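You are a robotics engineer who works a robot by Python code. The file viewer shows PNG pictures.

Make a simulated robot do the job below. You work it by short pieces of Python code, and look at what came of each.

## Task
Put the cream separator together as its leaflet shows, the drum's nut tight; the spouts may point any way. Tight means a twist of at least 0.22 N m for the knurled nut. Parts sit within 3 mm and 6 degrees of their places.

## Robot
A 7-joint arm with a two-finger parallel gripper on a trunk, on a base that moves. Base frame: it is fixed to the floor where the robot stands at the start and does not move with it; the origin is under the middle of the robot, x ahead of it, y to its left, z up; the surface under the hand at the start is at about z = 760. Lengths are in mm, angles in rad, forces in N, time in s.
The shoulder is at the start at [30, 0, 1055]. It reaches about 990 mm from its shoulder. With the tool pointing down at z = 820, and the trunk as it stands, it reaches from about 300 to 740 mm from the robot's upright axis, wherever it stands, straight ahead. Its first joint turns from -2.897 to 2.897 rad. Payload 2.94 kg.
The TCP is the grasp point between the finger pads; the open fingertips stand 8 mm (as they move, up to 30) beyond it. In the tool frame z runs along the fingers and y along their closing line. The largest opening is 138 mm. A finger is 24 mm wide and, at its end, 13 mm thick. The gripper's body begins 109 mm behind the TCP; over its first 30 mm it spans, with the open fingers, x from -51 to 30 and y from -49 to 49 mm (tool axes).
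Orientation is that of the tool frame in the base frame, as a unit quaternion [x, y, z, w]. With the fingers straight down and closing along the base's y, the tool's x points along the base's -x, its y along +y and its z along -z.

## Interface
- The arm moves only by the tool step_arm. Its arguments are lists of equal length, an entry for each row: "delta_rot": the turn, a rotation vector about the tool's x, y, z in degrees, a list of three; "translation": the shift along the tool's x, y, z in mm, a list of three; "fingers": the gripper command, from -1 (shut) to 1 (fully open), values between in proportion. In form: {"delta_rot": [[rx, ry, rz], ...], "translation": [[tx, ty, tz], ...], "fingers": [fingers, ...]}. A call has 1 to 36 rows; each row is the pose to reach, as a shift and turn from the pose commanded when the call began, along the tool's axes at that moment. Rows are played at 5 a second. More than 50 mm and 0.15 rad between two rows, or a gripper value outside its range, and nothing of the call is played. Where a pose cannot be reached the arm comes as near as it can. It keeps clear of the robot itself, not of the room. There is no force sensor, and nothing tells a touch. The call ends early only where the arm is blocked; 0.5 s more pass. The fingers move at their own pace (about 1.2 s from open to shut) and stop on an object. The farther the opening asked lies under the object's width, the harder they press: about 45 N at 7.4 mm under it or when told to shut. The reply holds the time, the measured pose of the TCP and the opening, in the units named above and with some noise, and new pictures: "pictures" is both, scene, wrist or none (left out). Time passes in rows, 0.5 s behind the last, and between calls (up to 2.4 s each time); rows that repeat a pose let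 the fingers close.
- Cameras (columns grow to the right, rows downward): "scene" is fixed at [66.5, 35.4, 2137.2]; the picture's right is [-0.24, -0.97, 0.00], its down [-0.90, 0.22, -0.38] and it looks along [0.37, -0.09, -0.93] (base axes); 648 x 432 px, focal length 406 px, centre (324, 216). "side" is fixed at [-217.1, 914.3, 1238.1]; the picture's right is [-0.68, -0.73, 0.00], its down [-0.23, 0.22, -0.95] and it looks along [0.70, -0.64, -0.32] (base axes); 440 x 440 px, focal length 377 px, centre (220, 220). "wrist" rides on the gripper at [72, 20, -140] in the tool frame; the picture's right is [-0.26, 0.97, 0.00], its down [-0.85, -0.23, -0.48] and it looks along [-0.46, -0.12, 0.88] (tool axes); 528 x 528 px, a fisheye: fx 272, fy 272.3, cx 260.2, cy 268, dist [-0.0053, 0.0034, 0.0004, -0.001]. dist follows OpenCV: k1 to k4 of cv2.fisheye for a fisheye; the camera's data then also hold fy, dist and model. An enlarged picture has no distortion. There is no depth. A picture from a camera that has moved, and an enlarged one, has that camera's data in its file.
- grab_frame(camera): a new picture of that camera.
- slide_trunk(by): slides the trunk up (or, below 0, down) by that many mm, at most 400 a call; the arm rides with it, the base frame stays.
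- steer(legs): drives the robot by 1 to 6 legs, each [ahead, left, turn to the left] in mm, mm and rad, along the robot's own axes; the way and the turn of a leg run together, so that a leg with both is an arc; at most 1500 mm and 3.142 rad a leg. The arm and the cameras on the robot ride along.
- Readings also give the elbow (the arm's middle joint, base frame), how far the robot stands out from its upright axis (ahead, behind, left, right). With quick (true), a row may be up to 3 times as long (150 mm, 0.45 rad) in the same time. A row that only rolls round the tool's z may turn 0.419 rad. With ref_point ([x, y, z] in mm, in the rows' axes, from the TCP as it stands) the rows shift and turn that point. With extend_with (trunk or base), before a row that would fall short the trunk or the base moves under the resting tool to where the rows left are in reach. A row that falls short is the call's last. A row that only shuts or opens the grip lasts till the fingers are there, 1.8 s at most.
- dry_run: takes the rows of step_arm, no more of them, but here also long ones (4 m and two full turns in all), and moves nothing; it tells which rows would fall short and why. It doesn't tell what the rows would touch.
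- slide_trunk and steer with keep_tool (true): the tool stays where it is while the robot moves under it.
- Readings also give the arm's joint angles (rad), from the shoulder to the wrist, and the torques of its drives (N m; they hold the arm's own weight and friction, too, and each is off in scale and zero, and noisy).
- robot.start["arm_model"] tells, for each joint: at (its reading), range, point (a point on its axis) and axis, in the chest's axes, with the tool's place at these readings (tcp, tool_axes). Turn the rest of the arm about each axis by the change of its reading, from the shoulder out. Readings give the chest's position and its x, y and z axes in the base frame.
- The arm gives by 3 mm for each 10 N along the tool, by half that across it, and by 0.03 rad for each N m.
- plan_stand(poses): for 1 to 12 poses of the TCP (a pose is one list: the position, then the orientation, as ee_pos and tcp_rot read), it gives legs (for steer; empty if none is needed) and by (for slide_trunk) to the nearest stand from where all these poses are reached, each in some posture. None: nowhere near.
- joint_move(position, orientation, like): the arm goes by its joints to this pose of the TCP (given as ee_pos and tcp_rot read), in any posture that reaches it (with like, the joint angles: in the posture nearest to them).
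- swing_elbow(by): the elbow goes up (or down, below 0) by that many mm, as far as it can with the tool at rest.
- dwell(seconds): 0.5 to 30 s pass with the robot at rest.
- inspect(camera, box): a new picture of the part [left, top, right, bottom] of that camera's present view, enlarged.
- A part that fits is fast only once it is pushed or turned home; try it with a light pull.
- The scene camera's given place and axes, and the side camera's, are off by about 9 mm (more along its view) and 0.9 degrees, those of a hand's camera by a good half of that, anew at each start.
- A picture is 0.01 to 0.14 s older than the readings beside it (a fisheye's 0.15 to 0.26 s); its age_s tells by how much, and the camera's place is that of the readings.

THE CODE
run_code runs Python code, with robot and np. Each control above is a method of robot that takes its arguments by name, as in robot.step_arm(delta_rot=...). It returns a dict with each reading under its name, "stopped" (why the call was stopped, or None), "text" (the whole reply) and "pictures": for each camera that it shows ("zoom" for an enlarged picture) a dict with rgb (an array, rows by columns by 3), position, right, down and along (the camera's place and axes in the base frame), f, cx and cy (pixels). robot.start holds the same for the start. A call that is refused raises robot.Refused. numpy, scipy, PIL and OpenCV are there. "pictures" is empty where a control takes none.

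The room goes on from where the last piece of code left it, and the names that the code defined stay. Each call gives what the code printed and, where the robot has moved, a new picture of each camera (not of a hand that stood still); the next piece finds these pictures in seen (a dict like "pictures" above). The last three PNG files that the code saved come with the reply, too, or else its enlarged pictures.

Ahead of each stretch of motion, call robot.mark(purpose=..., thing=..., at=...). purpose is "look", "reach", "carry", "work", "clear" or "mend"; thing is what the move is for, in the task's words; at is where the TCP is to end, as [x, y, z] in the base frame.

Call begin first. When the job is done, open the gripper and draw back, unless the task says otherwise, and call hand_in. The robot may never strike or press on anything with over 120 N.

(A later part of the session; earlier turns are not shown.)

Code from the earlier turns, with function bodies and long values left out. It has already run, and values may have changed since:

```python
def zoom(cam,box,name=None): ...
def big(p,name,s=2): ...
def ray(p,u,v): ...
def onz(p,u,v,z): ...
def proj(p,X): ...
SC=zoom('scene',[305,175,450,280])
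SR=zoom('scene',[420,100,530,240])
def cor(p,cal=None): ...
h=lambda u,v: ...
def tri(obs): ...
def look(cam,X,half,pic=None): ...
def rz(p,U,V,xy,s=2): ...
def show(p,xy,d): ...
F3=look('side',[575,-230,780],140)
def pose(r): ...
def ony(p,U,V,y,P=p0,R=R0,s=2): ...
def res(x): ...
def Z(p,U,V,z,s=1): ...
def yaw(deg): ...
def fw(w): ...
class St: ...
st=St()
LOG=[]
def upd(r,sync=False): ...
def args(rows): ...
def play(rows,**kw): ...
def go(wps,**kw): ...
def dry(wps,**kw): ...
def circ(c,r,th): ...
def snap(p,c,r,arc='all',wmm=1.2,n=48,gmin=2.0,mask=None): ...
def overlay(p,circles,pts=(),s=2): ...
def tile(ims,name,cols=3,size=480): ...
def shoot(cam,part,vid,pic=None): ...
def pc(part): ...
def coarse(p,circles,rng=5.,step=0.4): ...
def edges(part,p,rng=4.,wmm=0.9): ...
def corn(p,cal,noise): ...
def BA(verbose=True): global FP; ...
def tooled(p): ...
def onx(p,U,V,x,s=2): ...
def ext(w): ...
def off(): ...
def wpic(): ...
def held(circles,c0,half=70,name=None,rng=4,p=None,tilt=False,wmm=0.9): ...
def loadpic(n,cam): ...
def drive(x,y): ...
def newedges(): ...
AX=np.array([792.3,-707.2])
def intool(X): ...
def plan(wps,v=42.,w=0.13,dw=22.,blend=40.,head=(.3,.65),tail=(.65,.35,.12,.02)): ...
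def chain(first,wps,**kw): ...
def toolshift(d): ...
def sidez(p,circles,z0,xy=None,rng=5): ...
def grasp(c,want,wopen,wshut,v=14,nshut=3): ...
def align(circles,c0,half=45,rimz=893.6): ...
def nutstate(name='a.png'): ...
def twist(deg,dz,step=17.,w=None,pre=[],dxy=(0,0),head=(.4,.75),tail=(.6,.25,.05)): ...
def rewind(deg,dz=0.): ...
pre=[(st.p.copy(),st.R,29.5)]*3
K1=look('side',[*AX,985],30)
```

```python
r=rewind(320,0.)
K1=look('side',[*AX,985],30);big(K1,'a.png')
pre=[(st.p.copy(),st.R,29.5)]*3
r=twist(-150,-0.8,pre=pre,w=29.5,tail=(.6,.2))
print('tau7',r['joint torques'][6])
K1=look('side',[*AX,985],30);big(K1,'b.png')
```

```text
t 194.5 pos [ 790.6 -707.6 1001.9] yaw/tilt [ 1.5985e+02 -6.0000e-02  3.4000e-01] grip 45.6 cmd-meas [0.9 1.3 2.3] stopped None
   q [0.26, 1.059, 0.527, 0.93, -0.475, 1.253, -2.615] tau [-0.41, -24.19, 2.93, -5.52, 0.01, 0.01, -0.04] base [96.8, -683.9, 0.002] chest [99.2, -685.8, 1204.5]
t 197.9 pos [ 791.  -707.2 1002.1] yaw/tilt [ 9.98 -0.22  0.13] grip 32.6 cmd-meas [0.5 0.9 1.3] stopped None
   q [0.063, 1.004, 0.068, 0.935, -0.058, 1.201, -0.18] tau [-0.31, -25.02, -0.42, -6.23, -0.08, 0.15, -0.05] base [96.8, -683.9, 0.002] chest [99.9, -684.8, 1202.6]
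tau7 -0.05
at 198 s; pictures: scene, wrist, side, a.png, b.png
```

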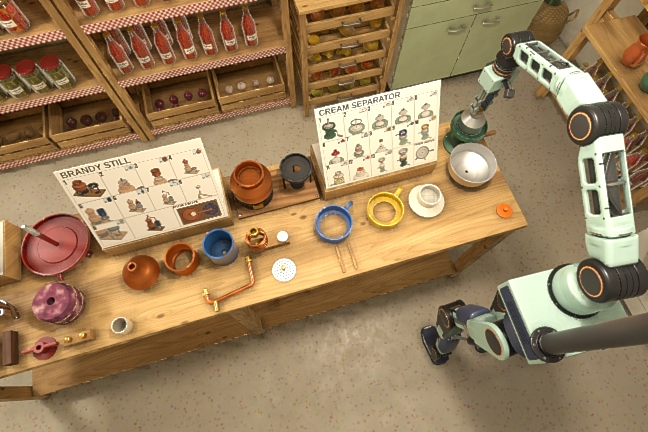

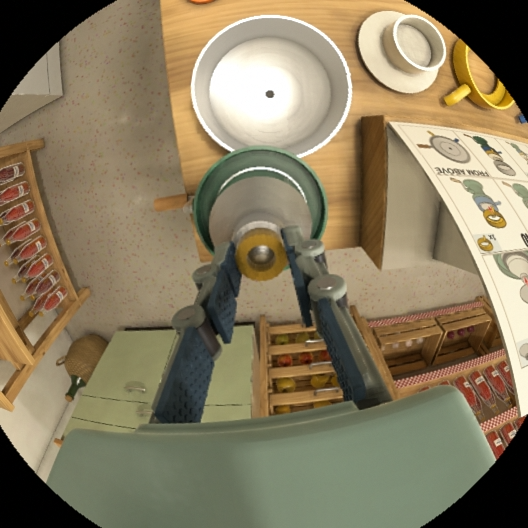

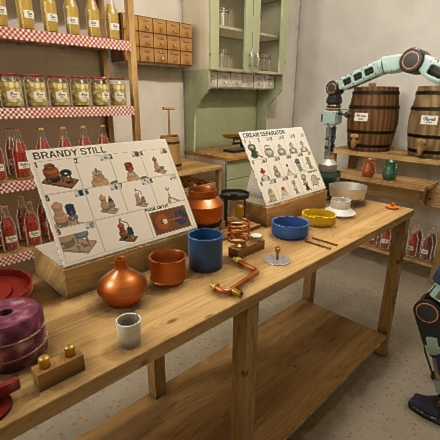

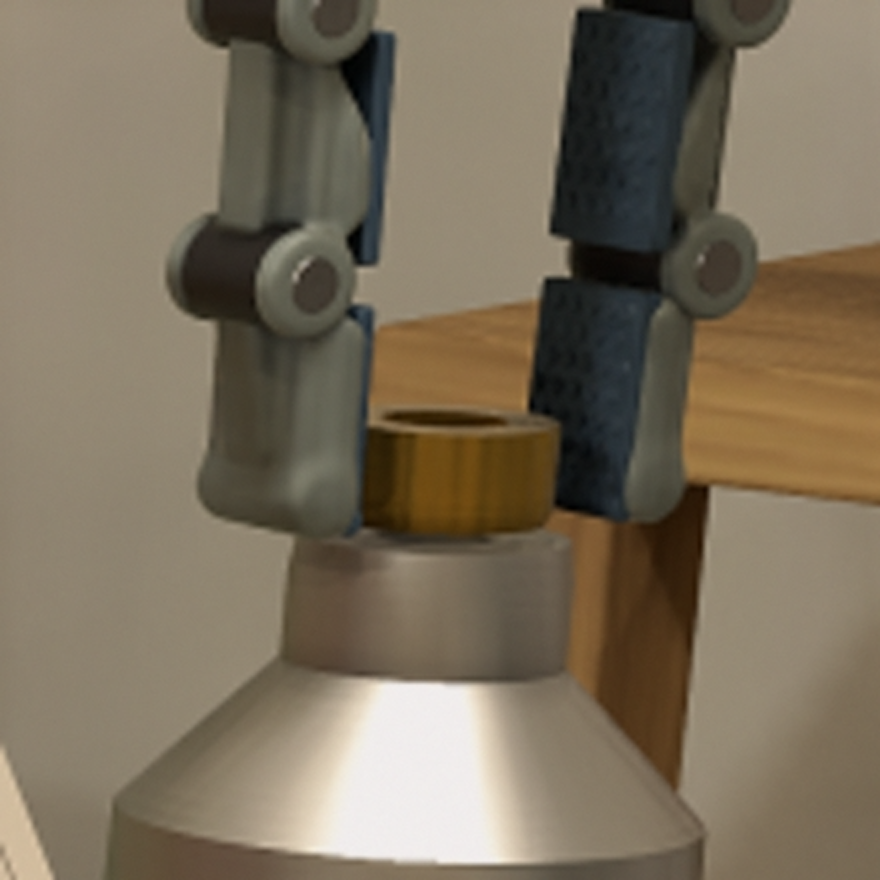

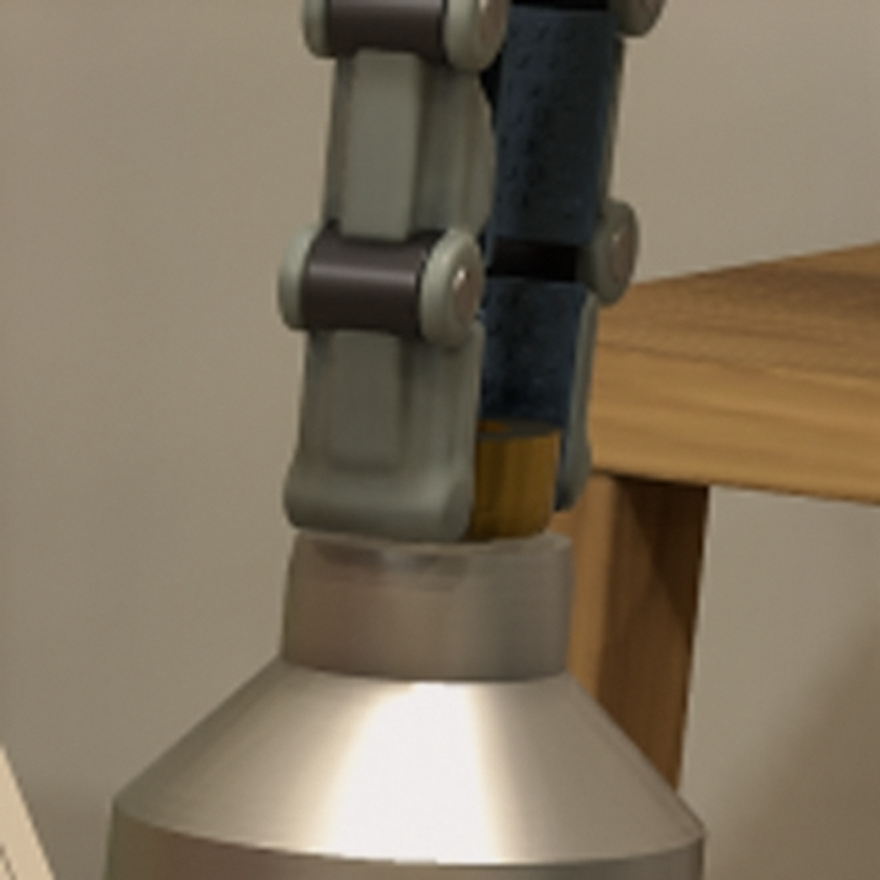

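```python
for deg in (-95,-75):
    r=twist(deg,deg/360*2,head=(.5,),tail=(.6,.2))
    t7=r['joint torques'][6];print('tau7',t7)
    if abs(t7+0.08)>0.2: break
cn,ch=nutstate()
K1=look('side',[*AX,985],30);big(K1,'b.png')
```

```text
t 199.8 pos [ 790.8 -707.3 1001.5] yaw/tilt [-84.89  -0.24   0.09] grip 32.6 cmd-meas [0.7 1.  1.4] stopped None
   q [-0.079, 1.012, -0.248, 0.939, 0.227, 1.208, 1.347] tau [-0.49, -25.2, -2.12, -6.07, 0.06, 0.18, -0.05] base [96.8, -683.9, 0.002] chest [99.9, -684.8, 1202.6]
tau7 -0.05
t 201.5 pos [ 790.2 -706.1 1000.1] yaw/tilt [-1.6019e+02 -7.0000e-02  2.5000e-01] grip 32.5 cmd-meas [ 1.3 -0.2  2.4] stopped None
   q [-0.175, 1.051, -0.482, 0.932, 0.442, 1.246, 2.564] tau [-0.48, -24.12, -3.44, -6.38, 0.05, 0.1, -0.06] base [96.8, -683.9, 0.002] chest [99.9, -684.8, 1202.6]
tau7 -0.06
in tool frame [-0.93  0.19 17.57] tilt [ 0. -0.] median px 1.02
in tool frame [-0.27  0.77 31.56] tilt [ 0. -0.] median px 0.31
nut top over hood 14.0
at 202 s; pictures: scene, wrist, side, a.png, b.png
```

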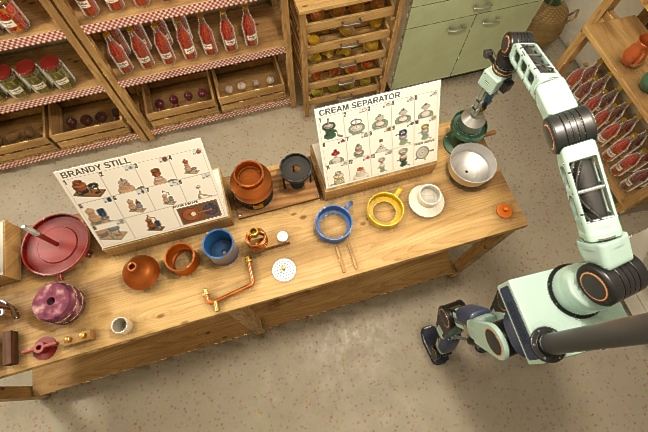

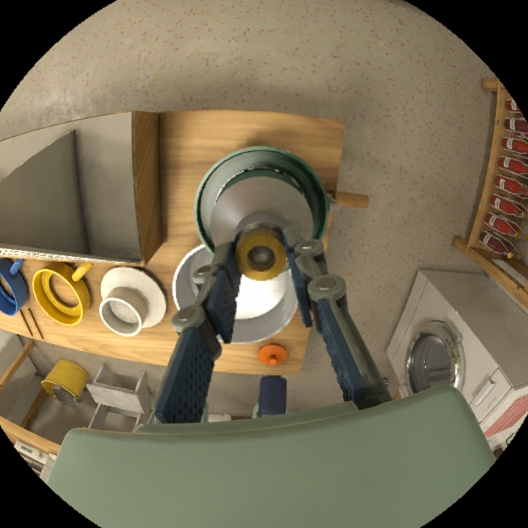

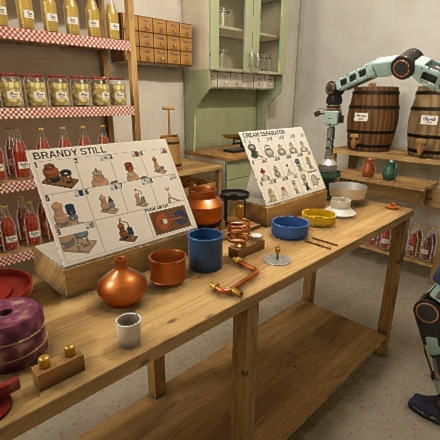

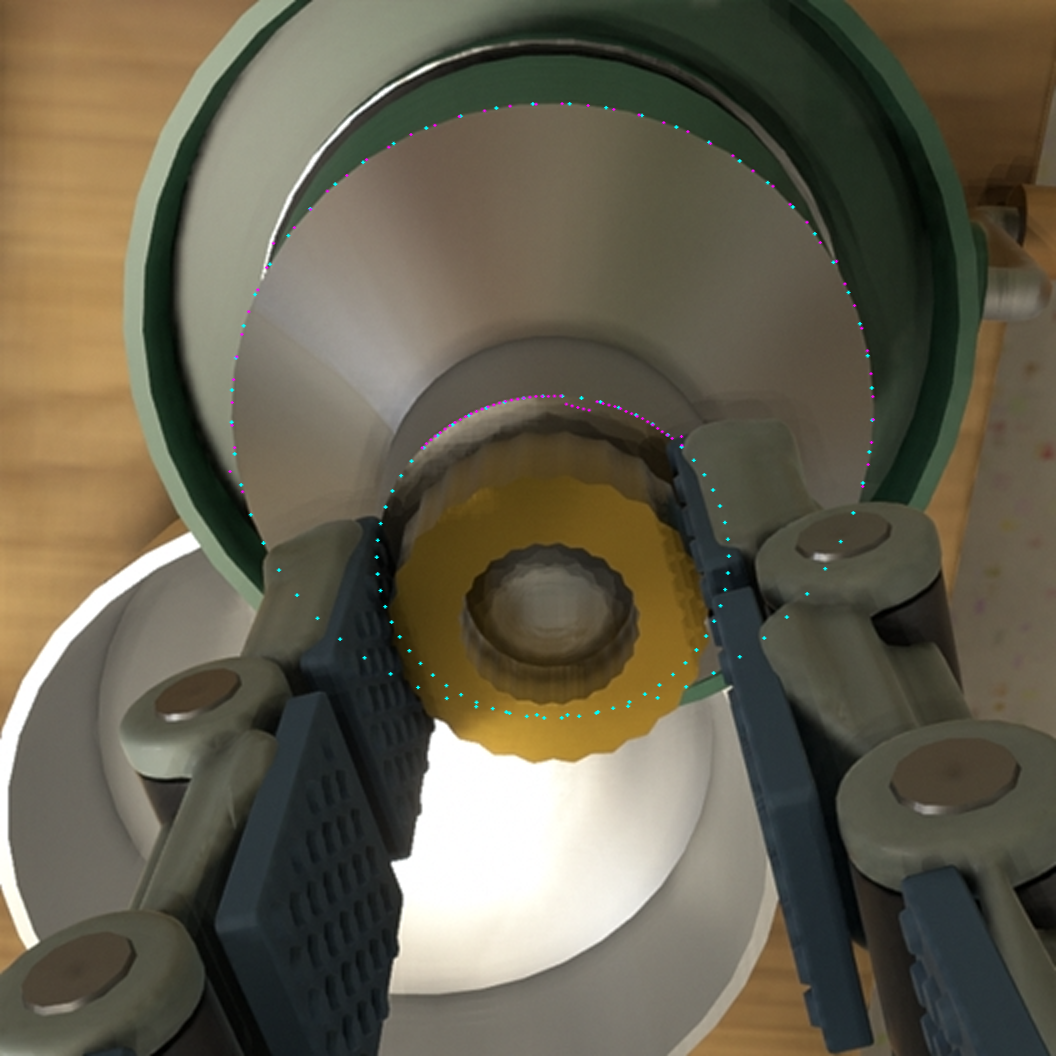

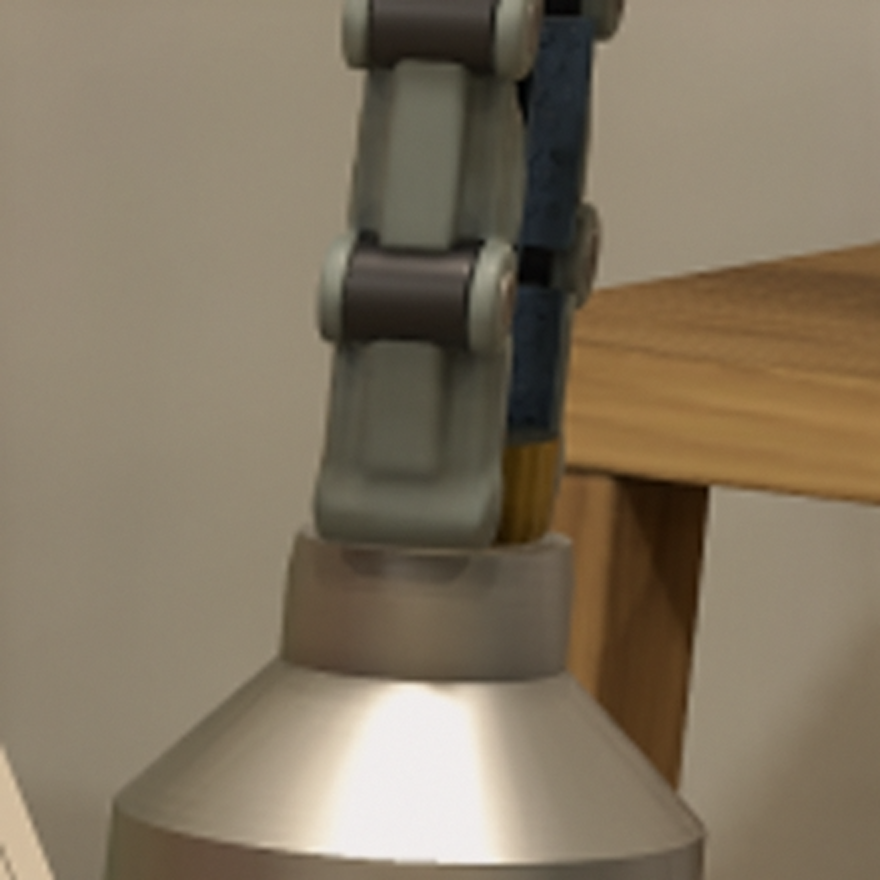

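```python
r=rewind(260,0.6)
K1=look('side',[*AX,985],30);big(K1,'a.png')
pre=[(st.p.copy(),st.R,29.5)]*3
for i in range(6):
    r=twist(-35,-0.15,pre=pre,w=29.5,step=14,head=(.6,),tail=(.6,.2));pre=[]
    t7=r['joint torques'][6];print('tau7',t7,'cmd yaw',st.yaw)
    if abs(t7+0.07)>0.15: break
cn=held([(9.4,0,'all'),(16.7,0,'all')],[0,0.4,17.7],half=35,rng=1.5,name='b.png')
```

```text
t 205.7 pos [ 790.8 -706.3 1001.8] yaw/tilt [9.973e+01 9.000e-02 7.000e-02] grip 45.6 cmd-meas [0.7 0.  1.3] stopped None
   q [0.185, 1.03, 0.353, 0.929, -0.319, 1.23, -1.63] tau [-1.2, -24.31, 1.51, -6.52, -0.11, 0.03, -0.01] base [96.8, -683.9, 0.002] chest [99.9, -684.9, 1202.6]
t 208.3 pos [ 790.6 -706.5 1000.8] yaw/tilt [6.468e+01 1.600e-01 4.000e-02] grip 33.2 cmd-meas [0.9 0.2 2.1] stopped None
   q [0.138, 1.016, 0.239, 0.932, -0.213, 1.215, -1.066] tau [-0.77, -26.39, 1.08, -7.43, -0.07, -0.02, -0.13] base [96.8, -683.9, 0.002] chest [100.1, -684.8, 1202.6]
tau7 -0.13 cmd yaw 65.0
t 209.6 pos [ 790.9 -706.3 1001. ] yaw/tilt [30.02 -0.05  0.25] grip 32.3 cmd-meas [0.6 0.  1.8] stopped None
   q [0.089, 1.009, 0.126, 0.93, -0.108, 1.208, -0.508] tau [-0.55, -27.36, 0.63, -7.37, 0.13, -0.09, -0.06] base [96.8, -683.9, 0.002] chest [100.1, -684.9, 1202.6]
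tau7 -0.06 cmd yaw 30.0
t 210.9 pos [ 790.8 -706.5 1000.9] yaw/tilt [-5.27 -0.24  0.22] grip 32.3 cmd-meas [0.7 0.2 1.7] stopped None
   q [0.037, 1.002, 0.007, 0.939, -0.003, 1.196, 0.061] tau [-0.51, -27.2, -0.48, -7.37, -0.02, -0.07, 0.01] base [96.8, -683.9, 0.002] chest [100.1, -684.8, 1202.6]
tau7 0.01 cmd yaw -5.0
t 212.1 pos [ 790.9 -706.6 1000.8] yaw/tilt [-39.99   0.11   0.04] grip 32.3 cmd-meas [0.6 0.3 1.7] stopped None
   q [-0.016, 1.011, -0.108, 0.925, 0.099, 1.211, 0.62] tau [-1.92, -26.8, -0.57, -8.29, 0.71, -0.16, 0.07] base [96.8, -683.9, 0.002] chest [100.0, -685.1, 1202.6]
tau7 0.07 cmd yaw -40.0
t 213.8 pos [ 791.7 -704.7 1002.5] yaw/tilt [-75.21   0.2    0.3 ] grip 33.3 cmd-meas [-0.2 -1.6 -0.2] stopped None
   q [-0.065, 1.018, -0.222, 0.925, 0.204, 1.22, 1.187] tau [-0.78, -23.59, -1.75, -6.13, -0.05, -0.09, -0.1] base [96.8, -683.9, 0.002] chest [99.7, -684.8, 1202.7]
tau7 -0.1 cmd yaw -75.0
t 215.2 pos [ 790.9 -706.1 1001.3] yaw/tilt [-1.102e+02  3.000e-02 -1.600e-01] grip 33.6 cmd-meas [ 0.6 -0.2  0.9] stopped None
   q [-0.117, 1.026, -0.337, 0.932, 0.302, 1.223, 1.754] tau [-0.2, -24.12, -2.49, -6.07, -0.15, 0.23, -0.05] base [96.8, -683.9, 0.002] chest [99.9, -684.7, 1202.6]
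tau7 -0.05 cmd yaw -110.0
in tool frame [-1.08  0.23 18.37] tilt [-0. -0.] median px 0.82
at 215 s; pictures: scene, wrist, side, a.png, b.png
```

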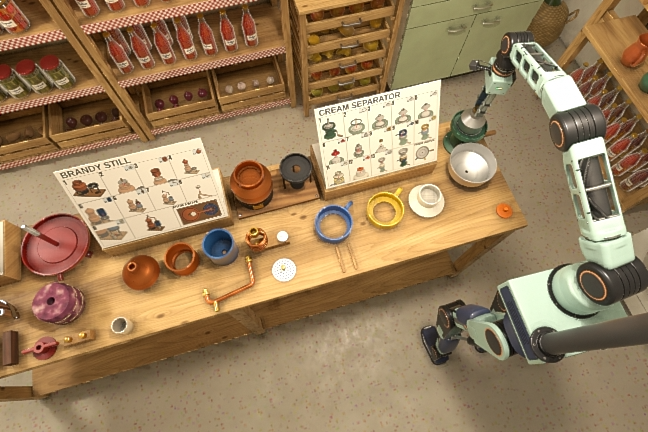

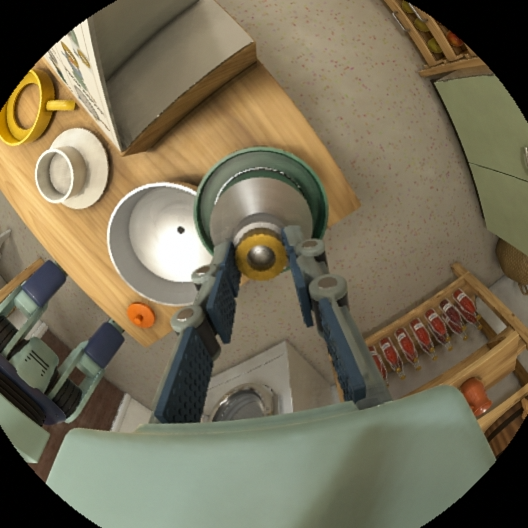

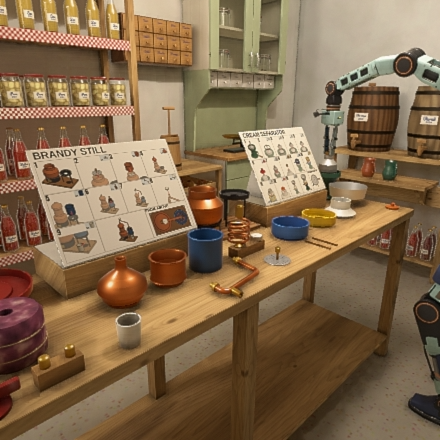

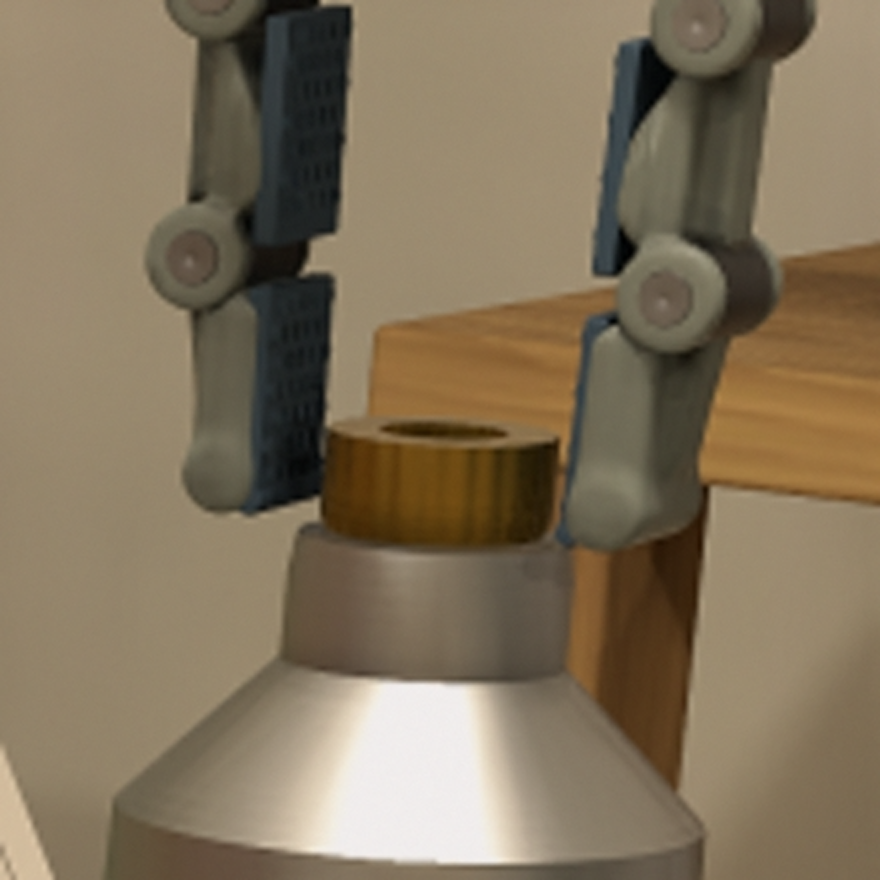

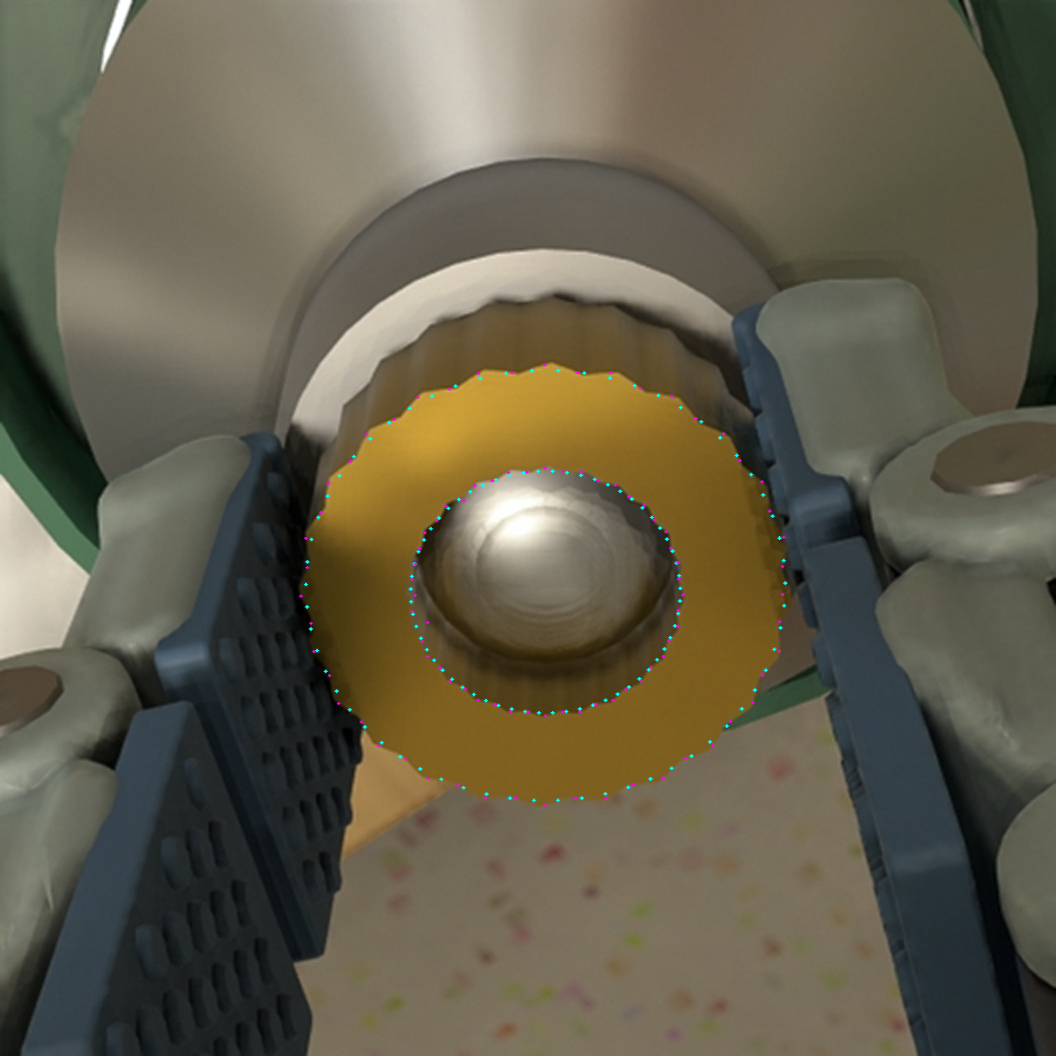

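```python
def knurl(p=None,c0=(-0.7,0.3,18.)):
    P,R=pose(st.r)
    if p is None: p=look('wrist',P+R.apply(c0),30,wpic())
    c=held([(9.4,0,'all'),(16.7,0,'all')],list(c0),p=p,rng=1.5)
    q=tooled(p);F=np.diag([-1.,1,-1])
    for k in ('position','right','down','along'): q[k]=F@q[k]
    out=[]
    for r,arc in ((16.7,(-50,50)),(16.7,(130,230)),(9.4,'all')):
        e=snap(q,F@c,r,arc,wmm=0.7,n=200);qq=cor(q)
        X=np.array([onz(qq,u,v,-c[2]) for u,v in e[:,1:3]])-F@c
        a=np.arctan2(X[:,1],X[:,0]);rr=np.hypot(X[:,0],X[:,1]);rr-=np.median(rr)
        z=(rr*np.exp(24j*a)).mean();out.append((round(np.degrees(np.angle(z))/24%15,1),round(2*abs(z),2)))
    print('knurl phase in the hand (deg, amplitude)',out,'hand yaw',st.yaw);return out
knurl()
r=twist(-7,0,step=4,head=(1,),tail=())
knurl()
```

```text
in tool frame [-1.1   0.24 18.41] tilt [-0. -0.] median px 0.72
knurl phase in the hand (deg, amplitude) [(np.float64(13.5), np.float64(0.27)), (np.float64(13.5), np.float64(0.26)), (np.float64(13.7), np.float64(0.13))] hand yaw -110.0
t 215.9 pos [ 790.7 -706.5 1001.2] yaw/tilt [-1.1733e+02 -8.0000e-02  3.1000e-01] grip 32.3 cmd-meas [0.8 0.2 1. ] stopped None
   q [-0.122, 1.028, -0.356, 0.935, 0.328, 1.223, 1.864] tau [-0.59, -24.43, -2.59, -6.34, -0.19, 0.32, -0.11] base [96.8, -683.9, 0.002] chest [99.9, -684.8, 1202.6]
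in tool frame [ 0.93  0.59 15.66] tilt [-0. -0.] median px 0.97
knurl phase in the hand (deg, amplitude) [(np.float64(5.6), np.float64(0.26)), (np.float64(5.4), np.float64(0.2)), (np.float64(5.6), np.float64(0.13))] hand yaw -117.0
at 216 s; pictures: scene, wrist, side, 385_zoom.png, 388_zoom.png
```

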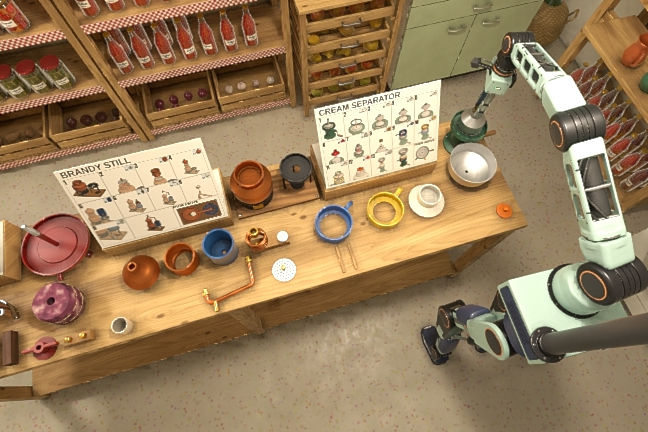

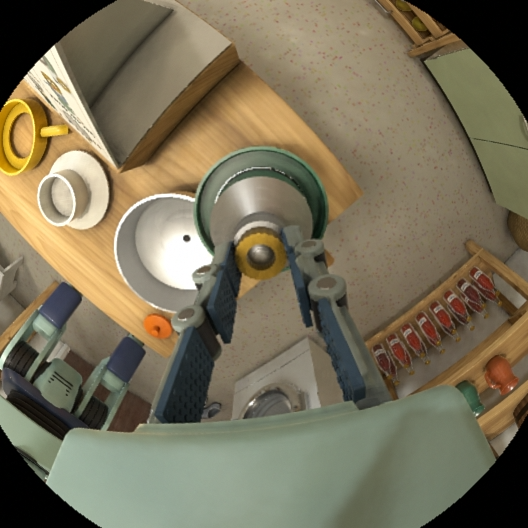

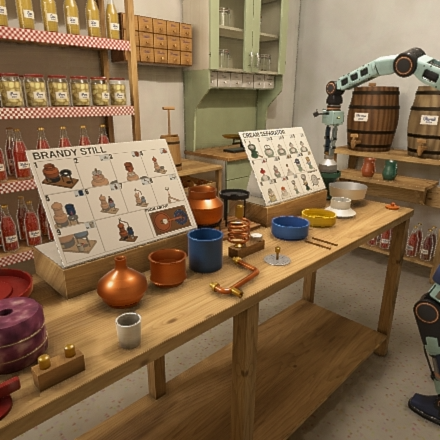

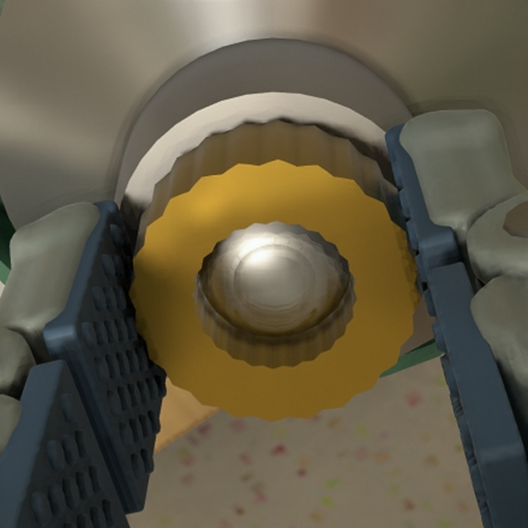

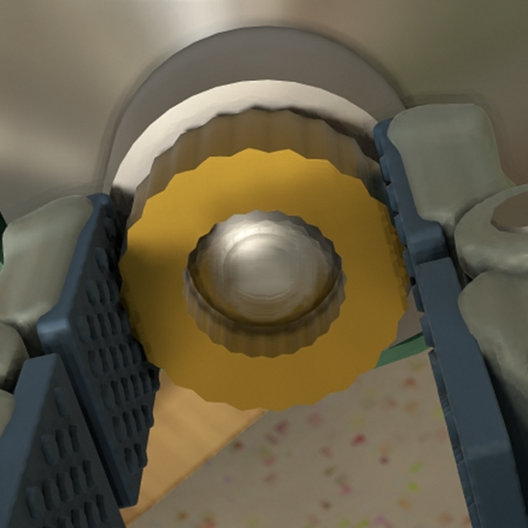

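```python
r=play([(st.p.copy(),st.R,0.)]*2)
knurl()
for i in range(4):
    st.yaw-=1.0
    r=play([(st.p.copy(),yaw(st.yaw),0.)])
    print('tau7',r['joint torques'][6])
    if r['joint torques'][6]>0.45: break
knurl()
```

```text
t 216.7 pos [ 790.7 -706.5 1001.2] yaw/tilt [-1.1733e+02 -4.0000e-02  1.6000e-01] grip 32.3 cmd-meas [0.8 0.2 1. ] stopped None
   q [-0.124, 1.028, -0.356, 0.935, 0.326, 1.223, 1.866] tau [-0.38, -24.12, -2.59, -6.71, -0.11, 0.37, -0.02] base [96.8, -683.9, 0.002] chest [99.9, -684.8, 1202.6]
in tool frame [-0.82  0.15 18.81] tilt [-0. -0.] median px 1.34
knurl phase in the hand (deg, amplitude) [(np.float64(6.5), np.float64(0.27)), (np.float64(6.5), np.float64(0.22)), (np.float64(6.6), np.float64(0.1))] hand yaw -117.0
t 217.2 pos [ 790.7 -706.5 1001.2] yaw/tilt [-1.1733e+02 -4.0000e-02  1.6000e-01] grip 32.3 cmd-meas [0.8 0.2 1. ] stopped None
   q [-0.124, 1.028, -0.356, 0.935, 0.326, 1.223, 1.868] tau [-0.26, -24.89, -2.37, -5.23, 0.0, -0.14, 0.07] base [96.8, -683.9, 0.002] chest [99.9, -684.8, 1202.6]
tau7 0.07
t 217.6 pos [ 790.8 -706.4 1001.2] yaw/tilt [-118.25   -0.14    0.22] grip 32.3 cmd-meas [0.7 0.1 1. ] stopped None
   q [-0.126, 1.028, -0.36, 0.935, 0.33, 1.223, 1.88] tau [-0.32, -24.54, -2.82, -6.44, 0.14, 0.15, 0.41] base [96.8, -683.9, 0.002] chest [99.9, -684.8, 1202.6]
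tau7 0.41
t 218.2 pos [ 790.8 -706.4 1001.2] yaw/tilt [-1.1933e+02 -1.0000e-01  6.0000e-02] grip 32.3 cmd-meas [0.7 0.1 1. ] stopped None
   q [-0.126, 1.03, -0.363, 0.934, 0.333, 1.225, 1.899] tau [-0.34, -24.71, -3.07, -6.21, 0.17, 0.05, 0.45] base [96.8, -683.9, 0.002] chest [99.9, -684.8, 1202.6]
tau7 0.45
t 218.6 pos [ 790.8 -706.4 1001.2] yaw/tilt [-1.199e+02 -4.000e-02  1.600e-01] grip 32.3 cmd-meas [0.7 0.1 1. ] stopped None
   q [-0.127, 1.03, -0.365, 0.935, 0.335, 1.225, 1.909] tau [-0.53, -24.73, -2.89, -5.96, 0.18, 0.0, 0.46] base [96.8, -683.9, 0.002] chest [99.9, -684.8, 1202.6]
tau7 0.46
in tool frame [ 1.17  0.72 14.39] tilt [-0. -0.] median px 1.89
knurl phase in the hand (deg, amplitude) [(np.float64(7.7), np.float64(0.26)), (np.float64(7.8), np.float64(0.19)), (np.float64(7.7), np.float64(0.13))] hand yaw -121.0
at 219 s; pictures: scene, wrist, side, 392_zoom.png, 398_zoom.png
```

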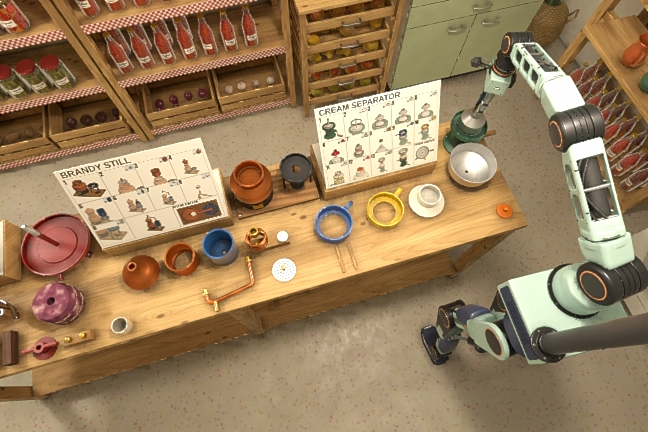

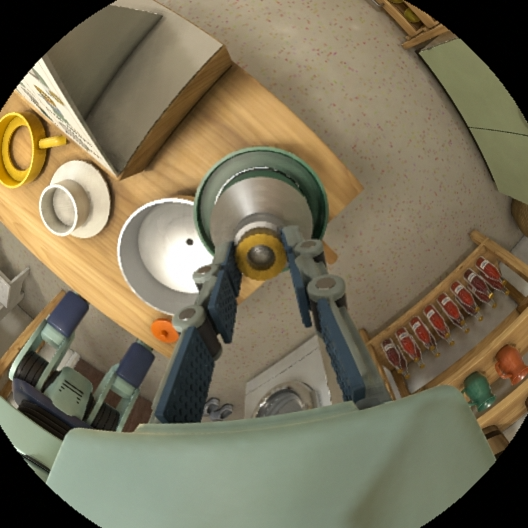

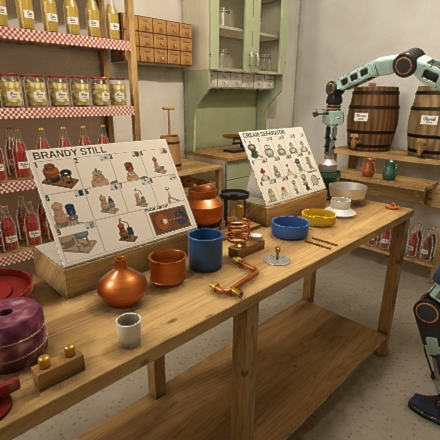

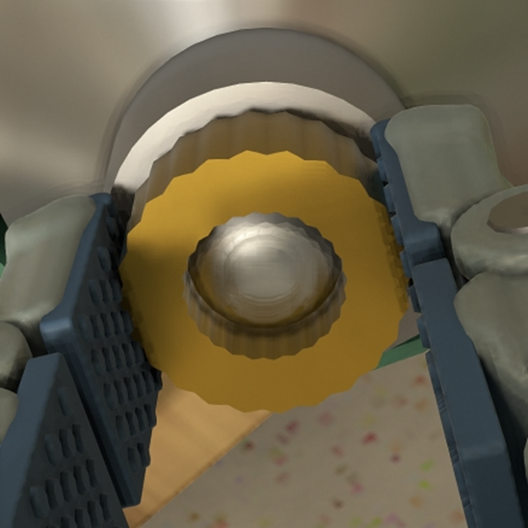

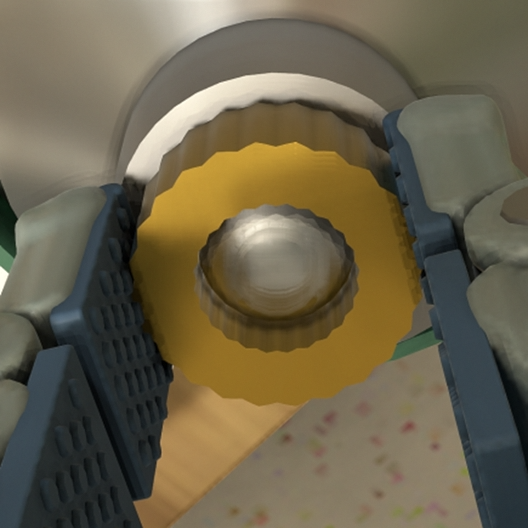

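```python
print('tau7 zero',np.mean([l['joint torques'][6] for l in LOG[:45]]).round(3))
Xb=tri([(SC,(145,196)),(F3,h(276,427))]);Xy=tri([(SC,(356.5,140)),(F3,h(627,323))]);print(Xb,Xy)
show(F3,Xb,dict(l=(46,415),r=(507,443),il=(60,416),ir=(494,442),lb=(44,560),rb=(494,590),fl=(66,600),fr=(470,622)))
show(F3,Xy,dict(l=(415,308),r=(839,345),il=(428,309),ir=(826,344),rb=(829,445),fr=(803,482)))
Xo=Z(SR,414,342,768);print('orange',Xo)
O1=look('scene',Xo,50);big(O1,'a.png')
O2=look('side',Xo+[0,0,5],40);big(O2,'b.png')
O3=look('side',[660,-684,810],110);big(O3,'c.png')
```

```text
tau7 zero -0.094
[ 565.23925478 -135.79374205  811.29348504] [ 575.29480788 -329.71697952  801.87230632]
{'l': (-67.1, 811.4), 'r': (65.3, 812.4), 'il': (-63.0, 811.2), 'ir': (61.7, 812.4), 'lb': (-65.4, 766.1), 'rb': (65.3, 767.2), 'fl': (-58.3, 753.7), 'fr': (59.2, 756.5)}
{'l': (-66.5, 801.8), 'r': (65.6, 801.3), 'il': (-62.4, 801.7), 'ir': (61.7, 801.2), 'rb': (65.9, 767.9), 'fr': (59.2, 754.5)}
orange [ 477.9 -763.1  768. ]
at 219 s; pictures: a.png, b.png, c.png
```

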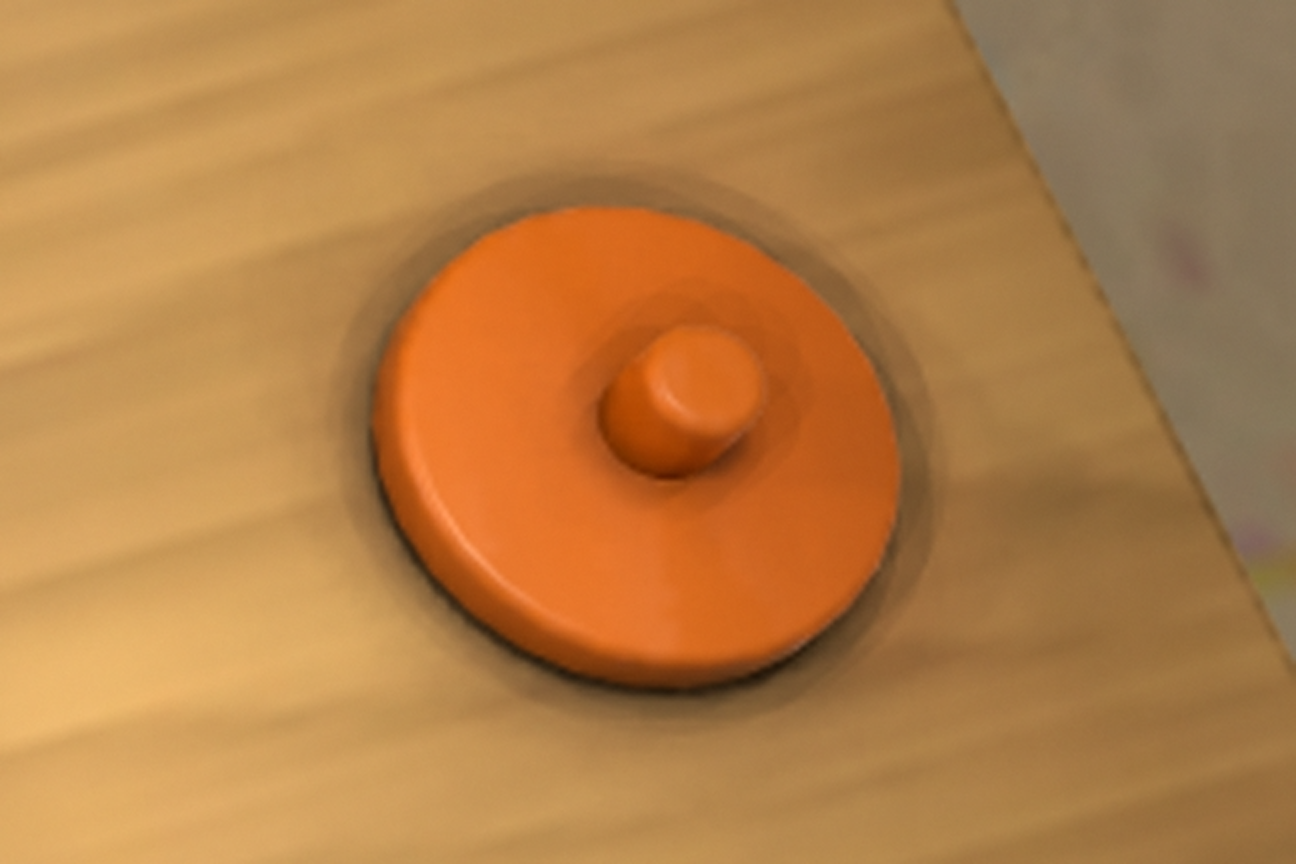

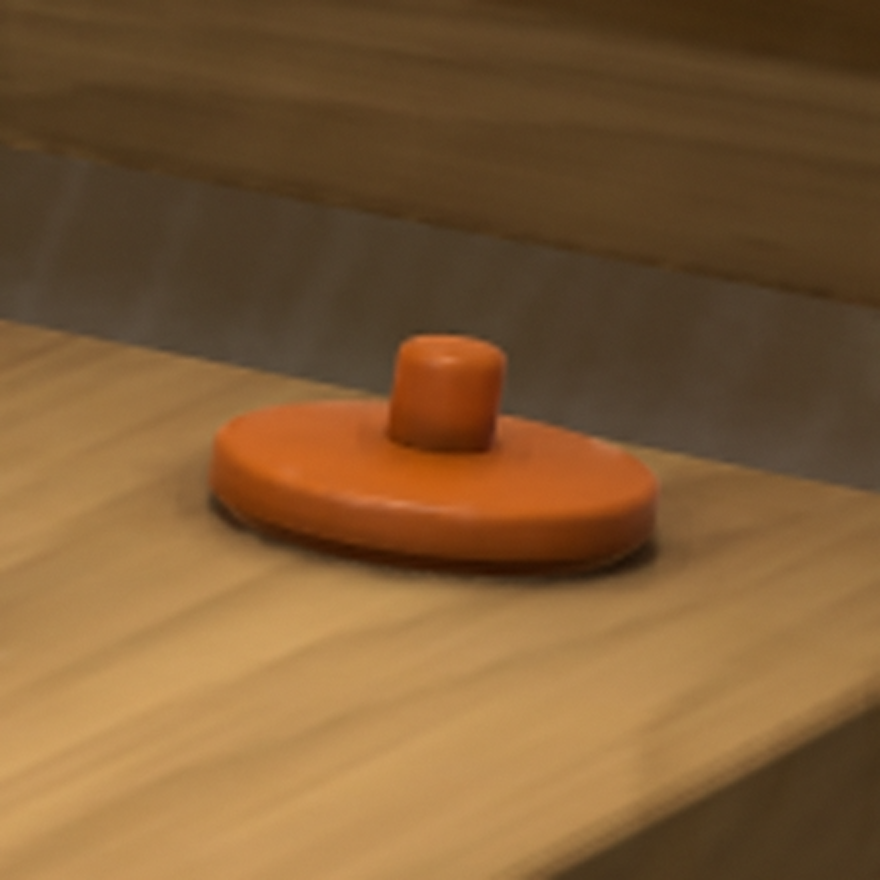

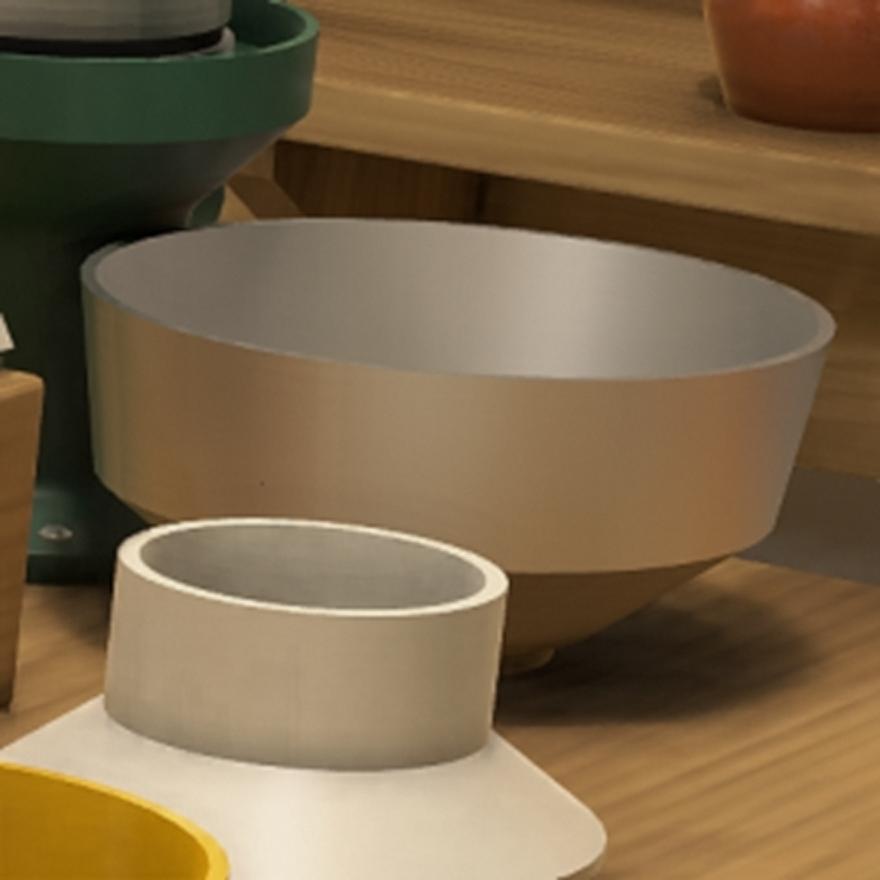

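```python
robot.mark(purpose='clear',thing='knurled nut',at=[791,-705,1050])
p=st.p.copy();b=np.array(st.r['chest position'][:2])
rows=chain([(p,st.R,46.),(p,st.R,48.)],[(p+[0,0,52],yaw(-115),52),([640,-650,1045],yaw(-70),70),([567,-220,905],yaw(0),138)],v=[26,44,44],w=0.145,blend=[18,70],tail=(.65,.3,.1))
print(len(rows),robot.dry_run(**args(rows))['text'])
r=play(rows)
K1=look('side',[*AX,950],65);big(K1,'a.png')
robot.mark(purpose='reach',thing='blue spout',at=[565,-136,798])
r=drive(98,-600)
BL=[(66,0,'all'),(62.5,0,'all')]
c=held(BL,intool(Xb),half=85,rng=5,name='b.png');print(intool(Xb))
```

```text
23 every row is in reach
t 223.8 pos [ 568.8 -218.7  904.8] yaw/tilt [-0.34 -0.    0.11] grip 135.5 cmd-meas [-1.8 -1.3  0.2] stopped None
   q [-0.754, 1.07, 0.12, 1.108, -0.126, 0.969, 0.888] tau [-0.6, -24.38, 0.6, -5.74, -0.06, -0.02, -0.06] base [96.8, -683.9, 0.002] chest [99.4, -683.3, 1204.1]
t 225.0 pos [ 564.7 -134.2  905. ] yaw/tilt [-0.46 -0.12  0.11] grip 135.5 cmd-meas [0. 0. 0.] stopped None
   q [-0.756, 1.068, 0.119, 1.112, -0.126, 0.965, 0.89] tau [0.15, -24.22, -0.25, -6.02, -0.15, 0.26, -0.08] base [100.4, -600.1, 0.0] chest [98.3, -598.9, 1203.6]
in tool frame [ 2.29  1.36 94.05] tilt [ 0. -0.] median px 1.55
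[-0.36532932 -1.77753427 93.70404826]
at 225 s; pictures: scene, wrist, side, a.png, b.png
```

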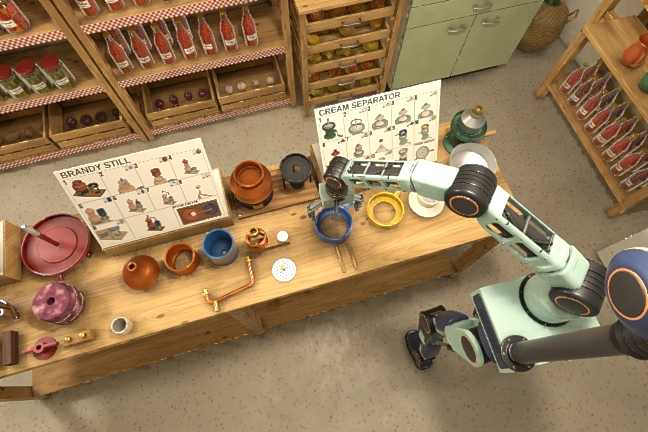

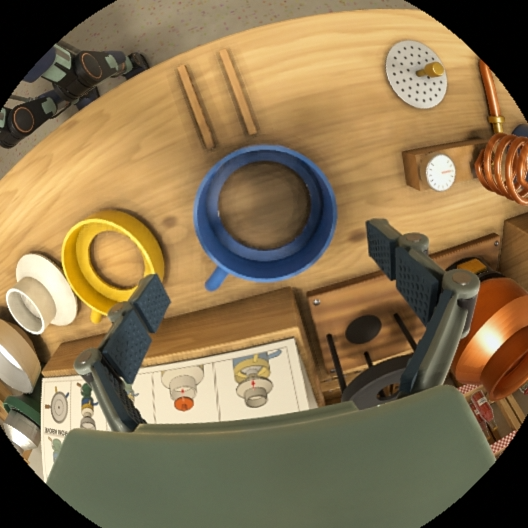

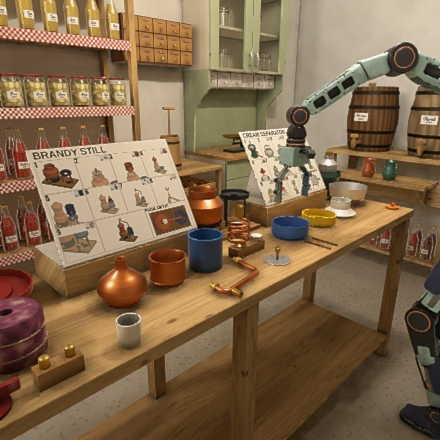

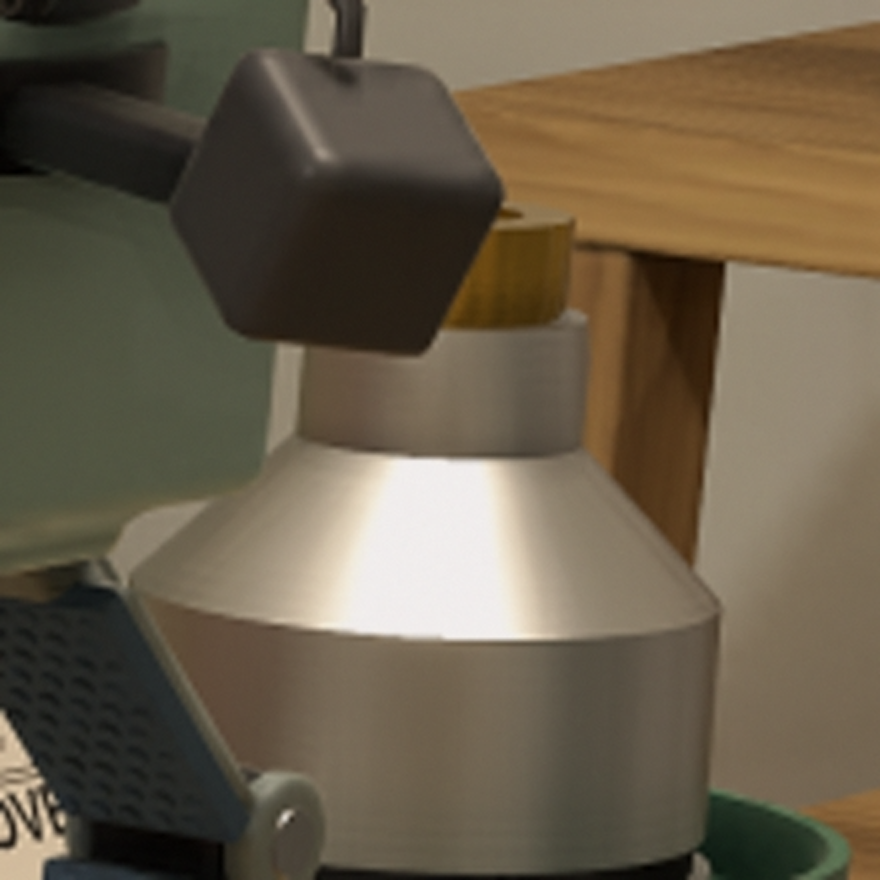

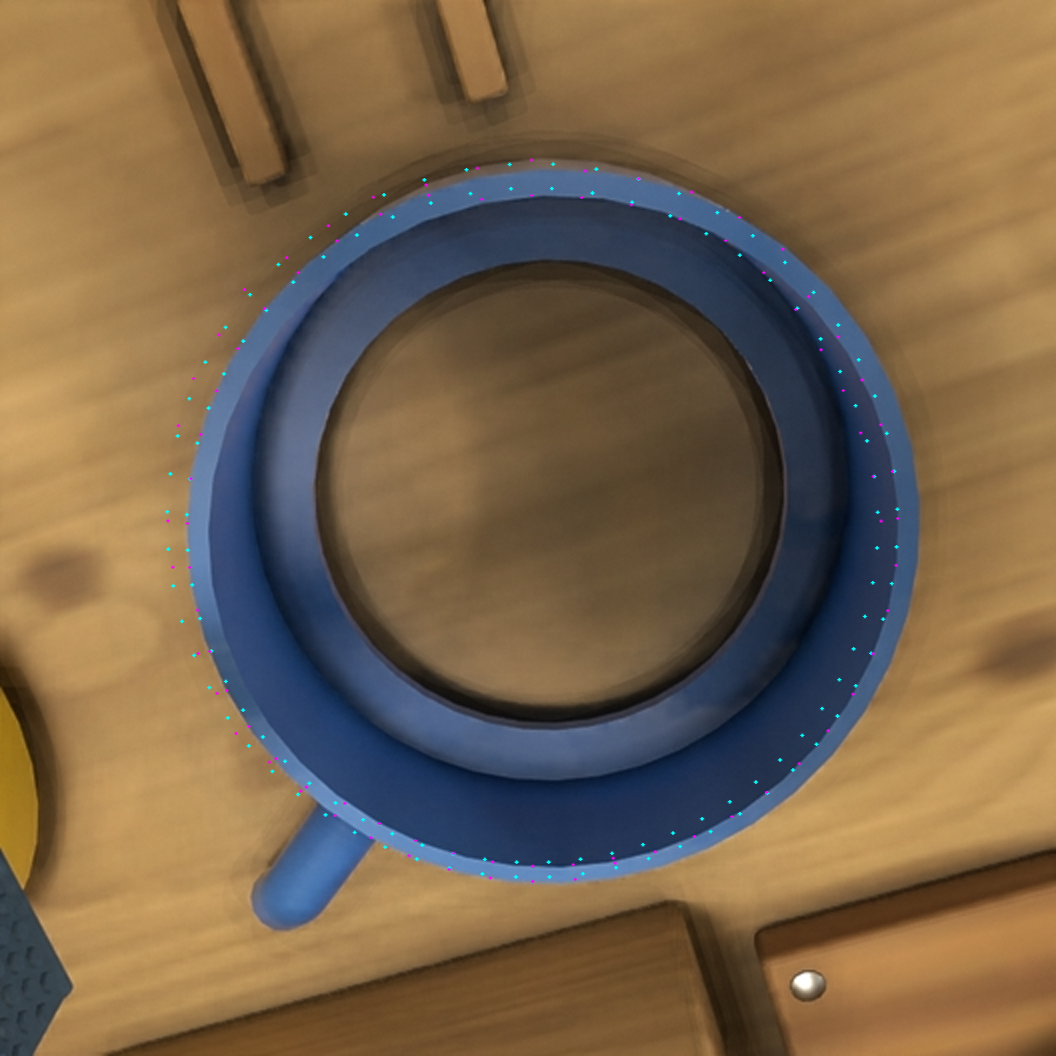

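```python
rows=plan([([564.5,-134.5,833],yaw(0))],v=26)
rows=[(p,R,128. if i<1 else 138.) for i,(p,R,w) in enumerate(rows)]
r=play(rows)
c=held(BL,intool(Xb)+[0,1.5,1],half=85,rng=7,name='b.png');print(intool(Xb))
```

```text
t 226.5 pos [ 565.7 -135.   833.5] yaw/tilt [ 0.11  0.23 -0.  ] grip 137.9 cmd-meas [-1.2  0.5 -0.5] stopped None
   q [-0.761, 1.204, 0.11, 1.063, -0.131, 0.881, 0.883] tau [-0.61, -25.78, 0.19, -5.06, -0.17, 0.06, -0.05] base [100.4, -599.9, 0.0] chest [98.6, -601.7, 1202.8]
in tool frame [ 0.08  0.63 23.06] tilt [-0. -0.] median px 0.42
[ 0.37350248 -0.7929078  22.20818345]
at 227 s; pictures: scene, wrist, side, b.png
```

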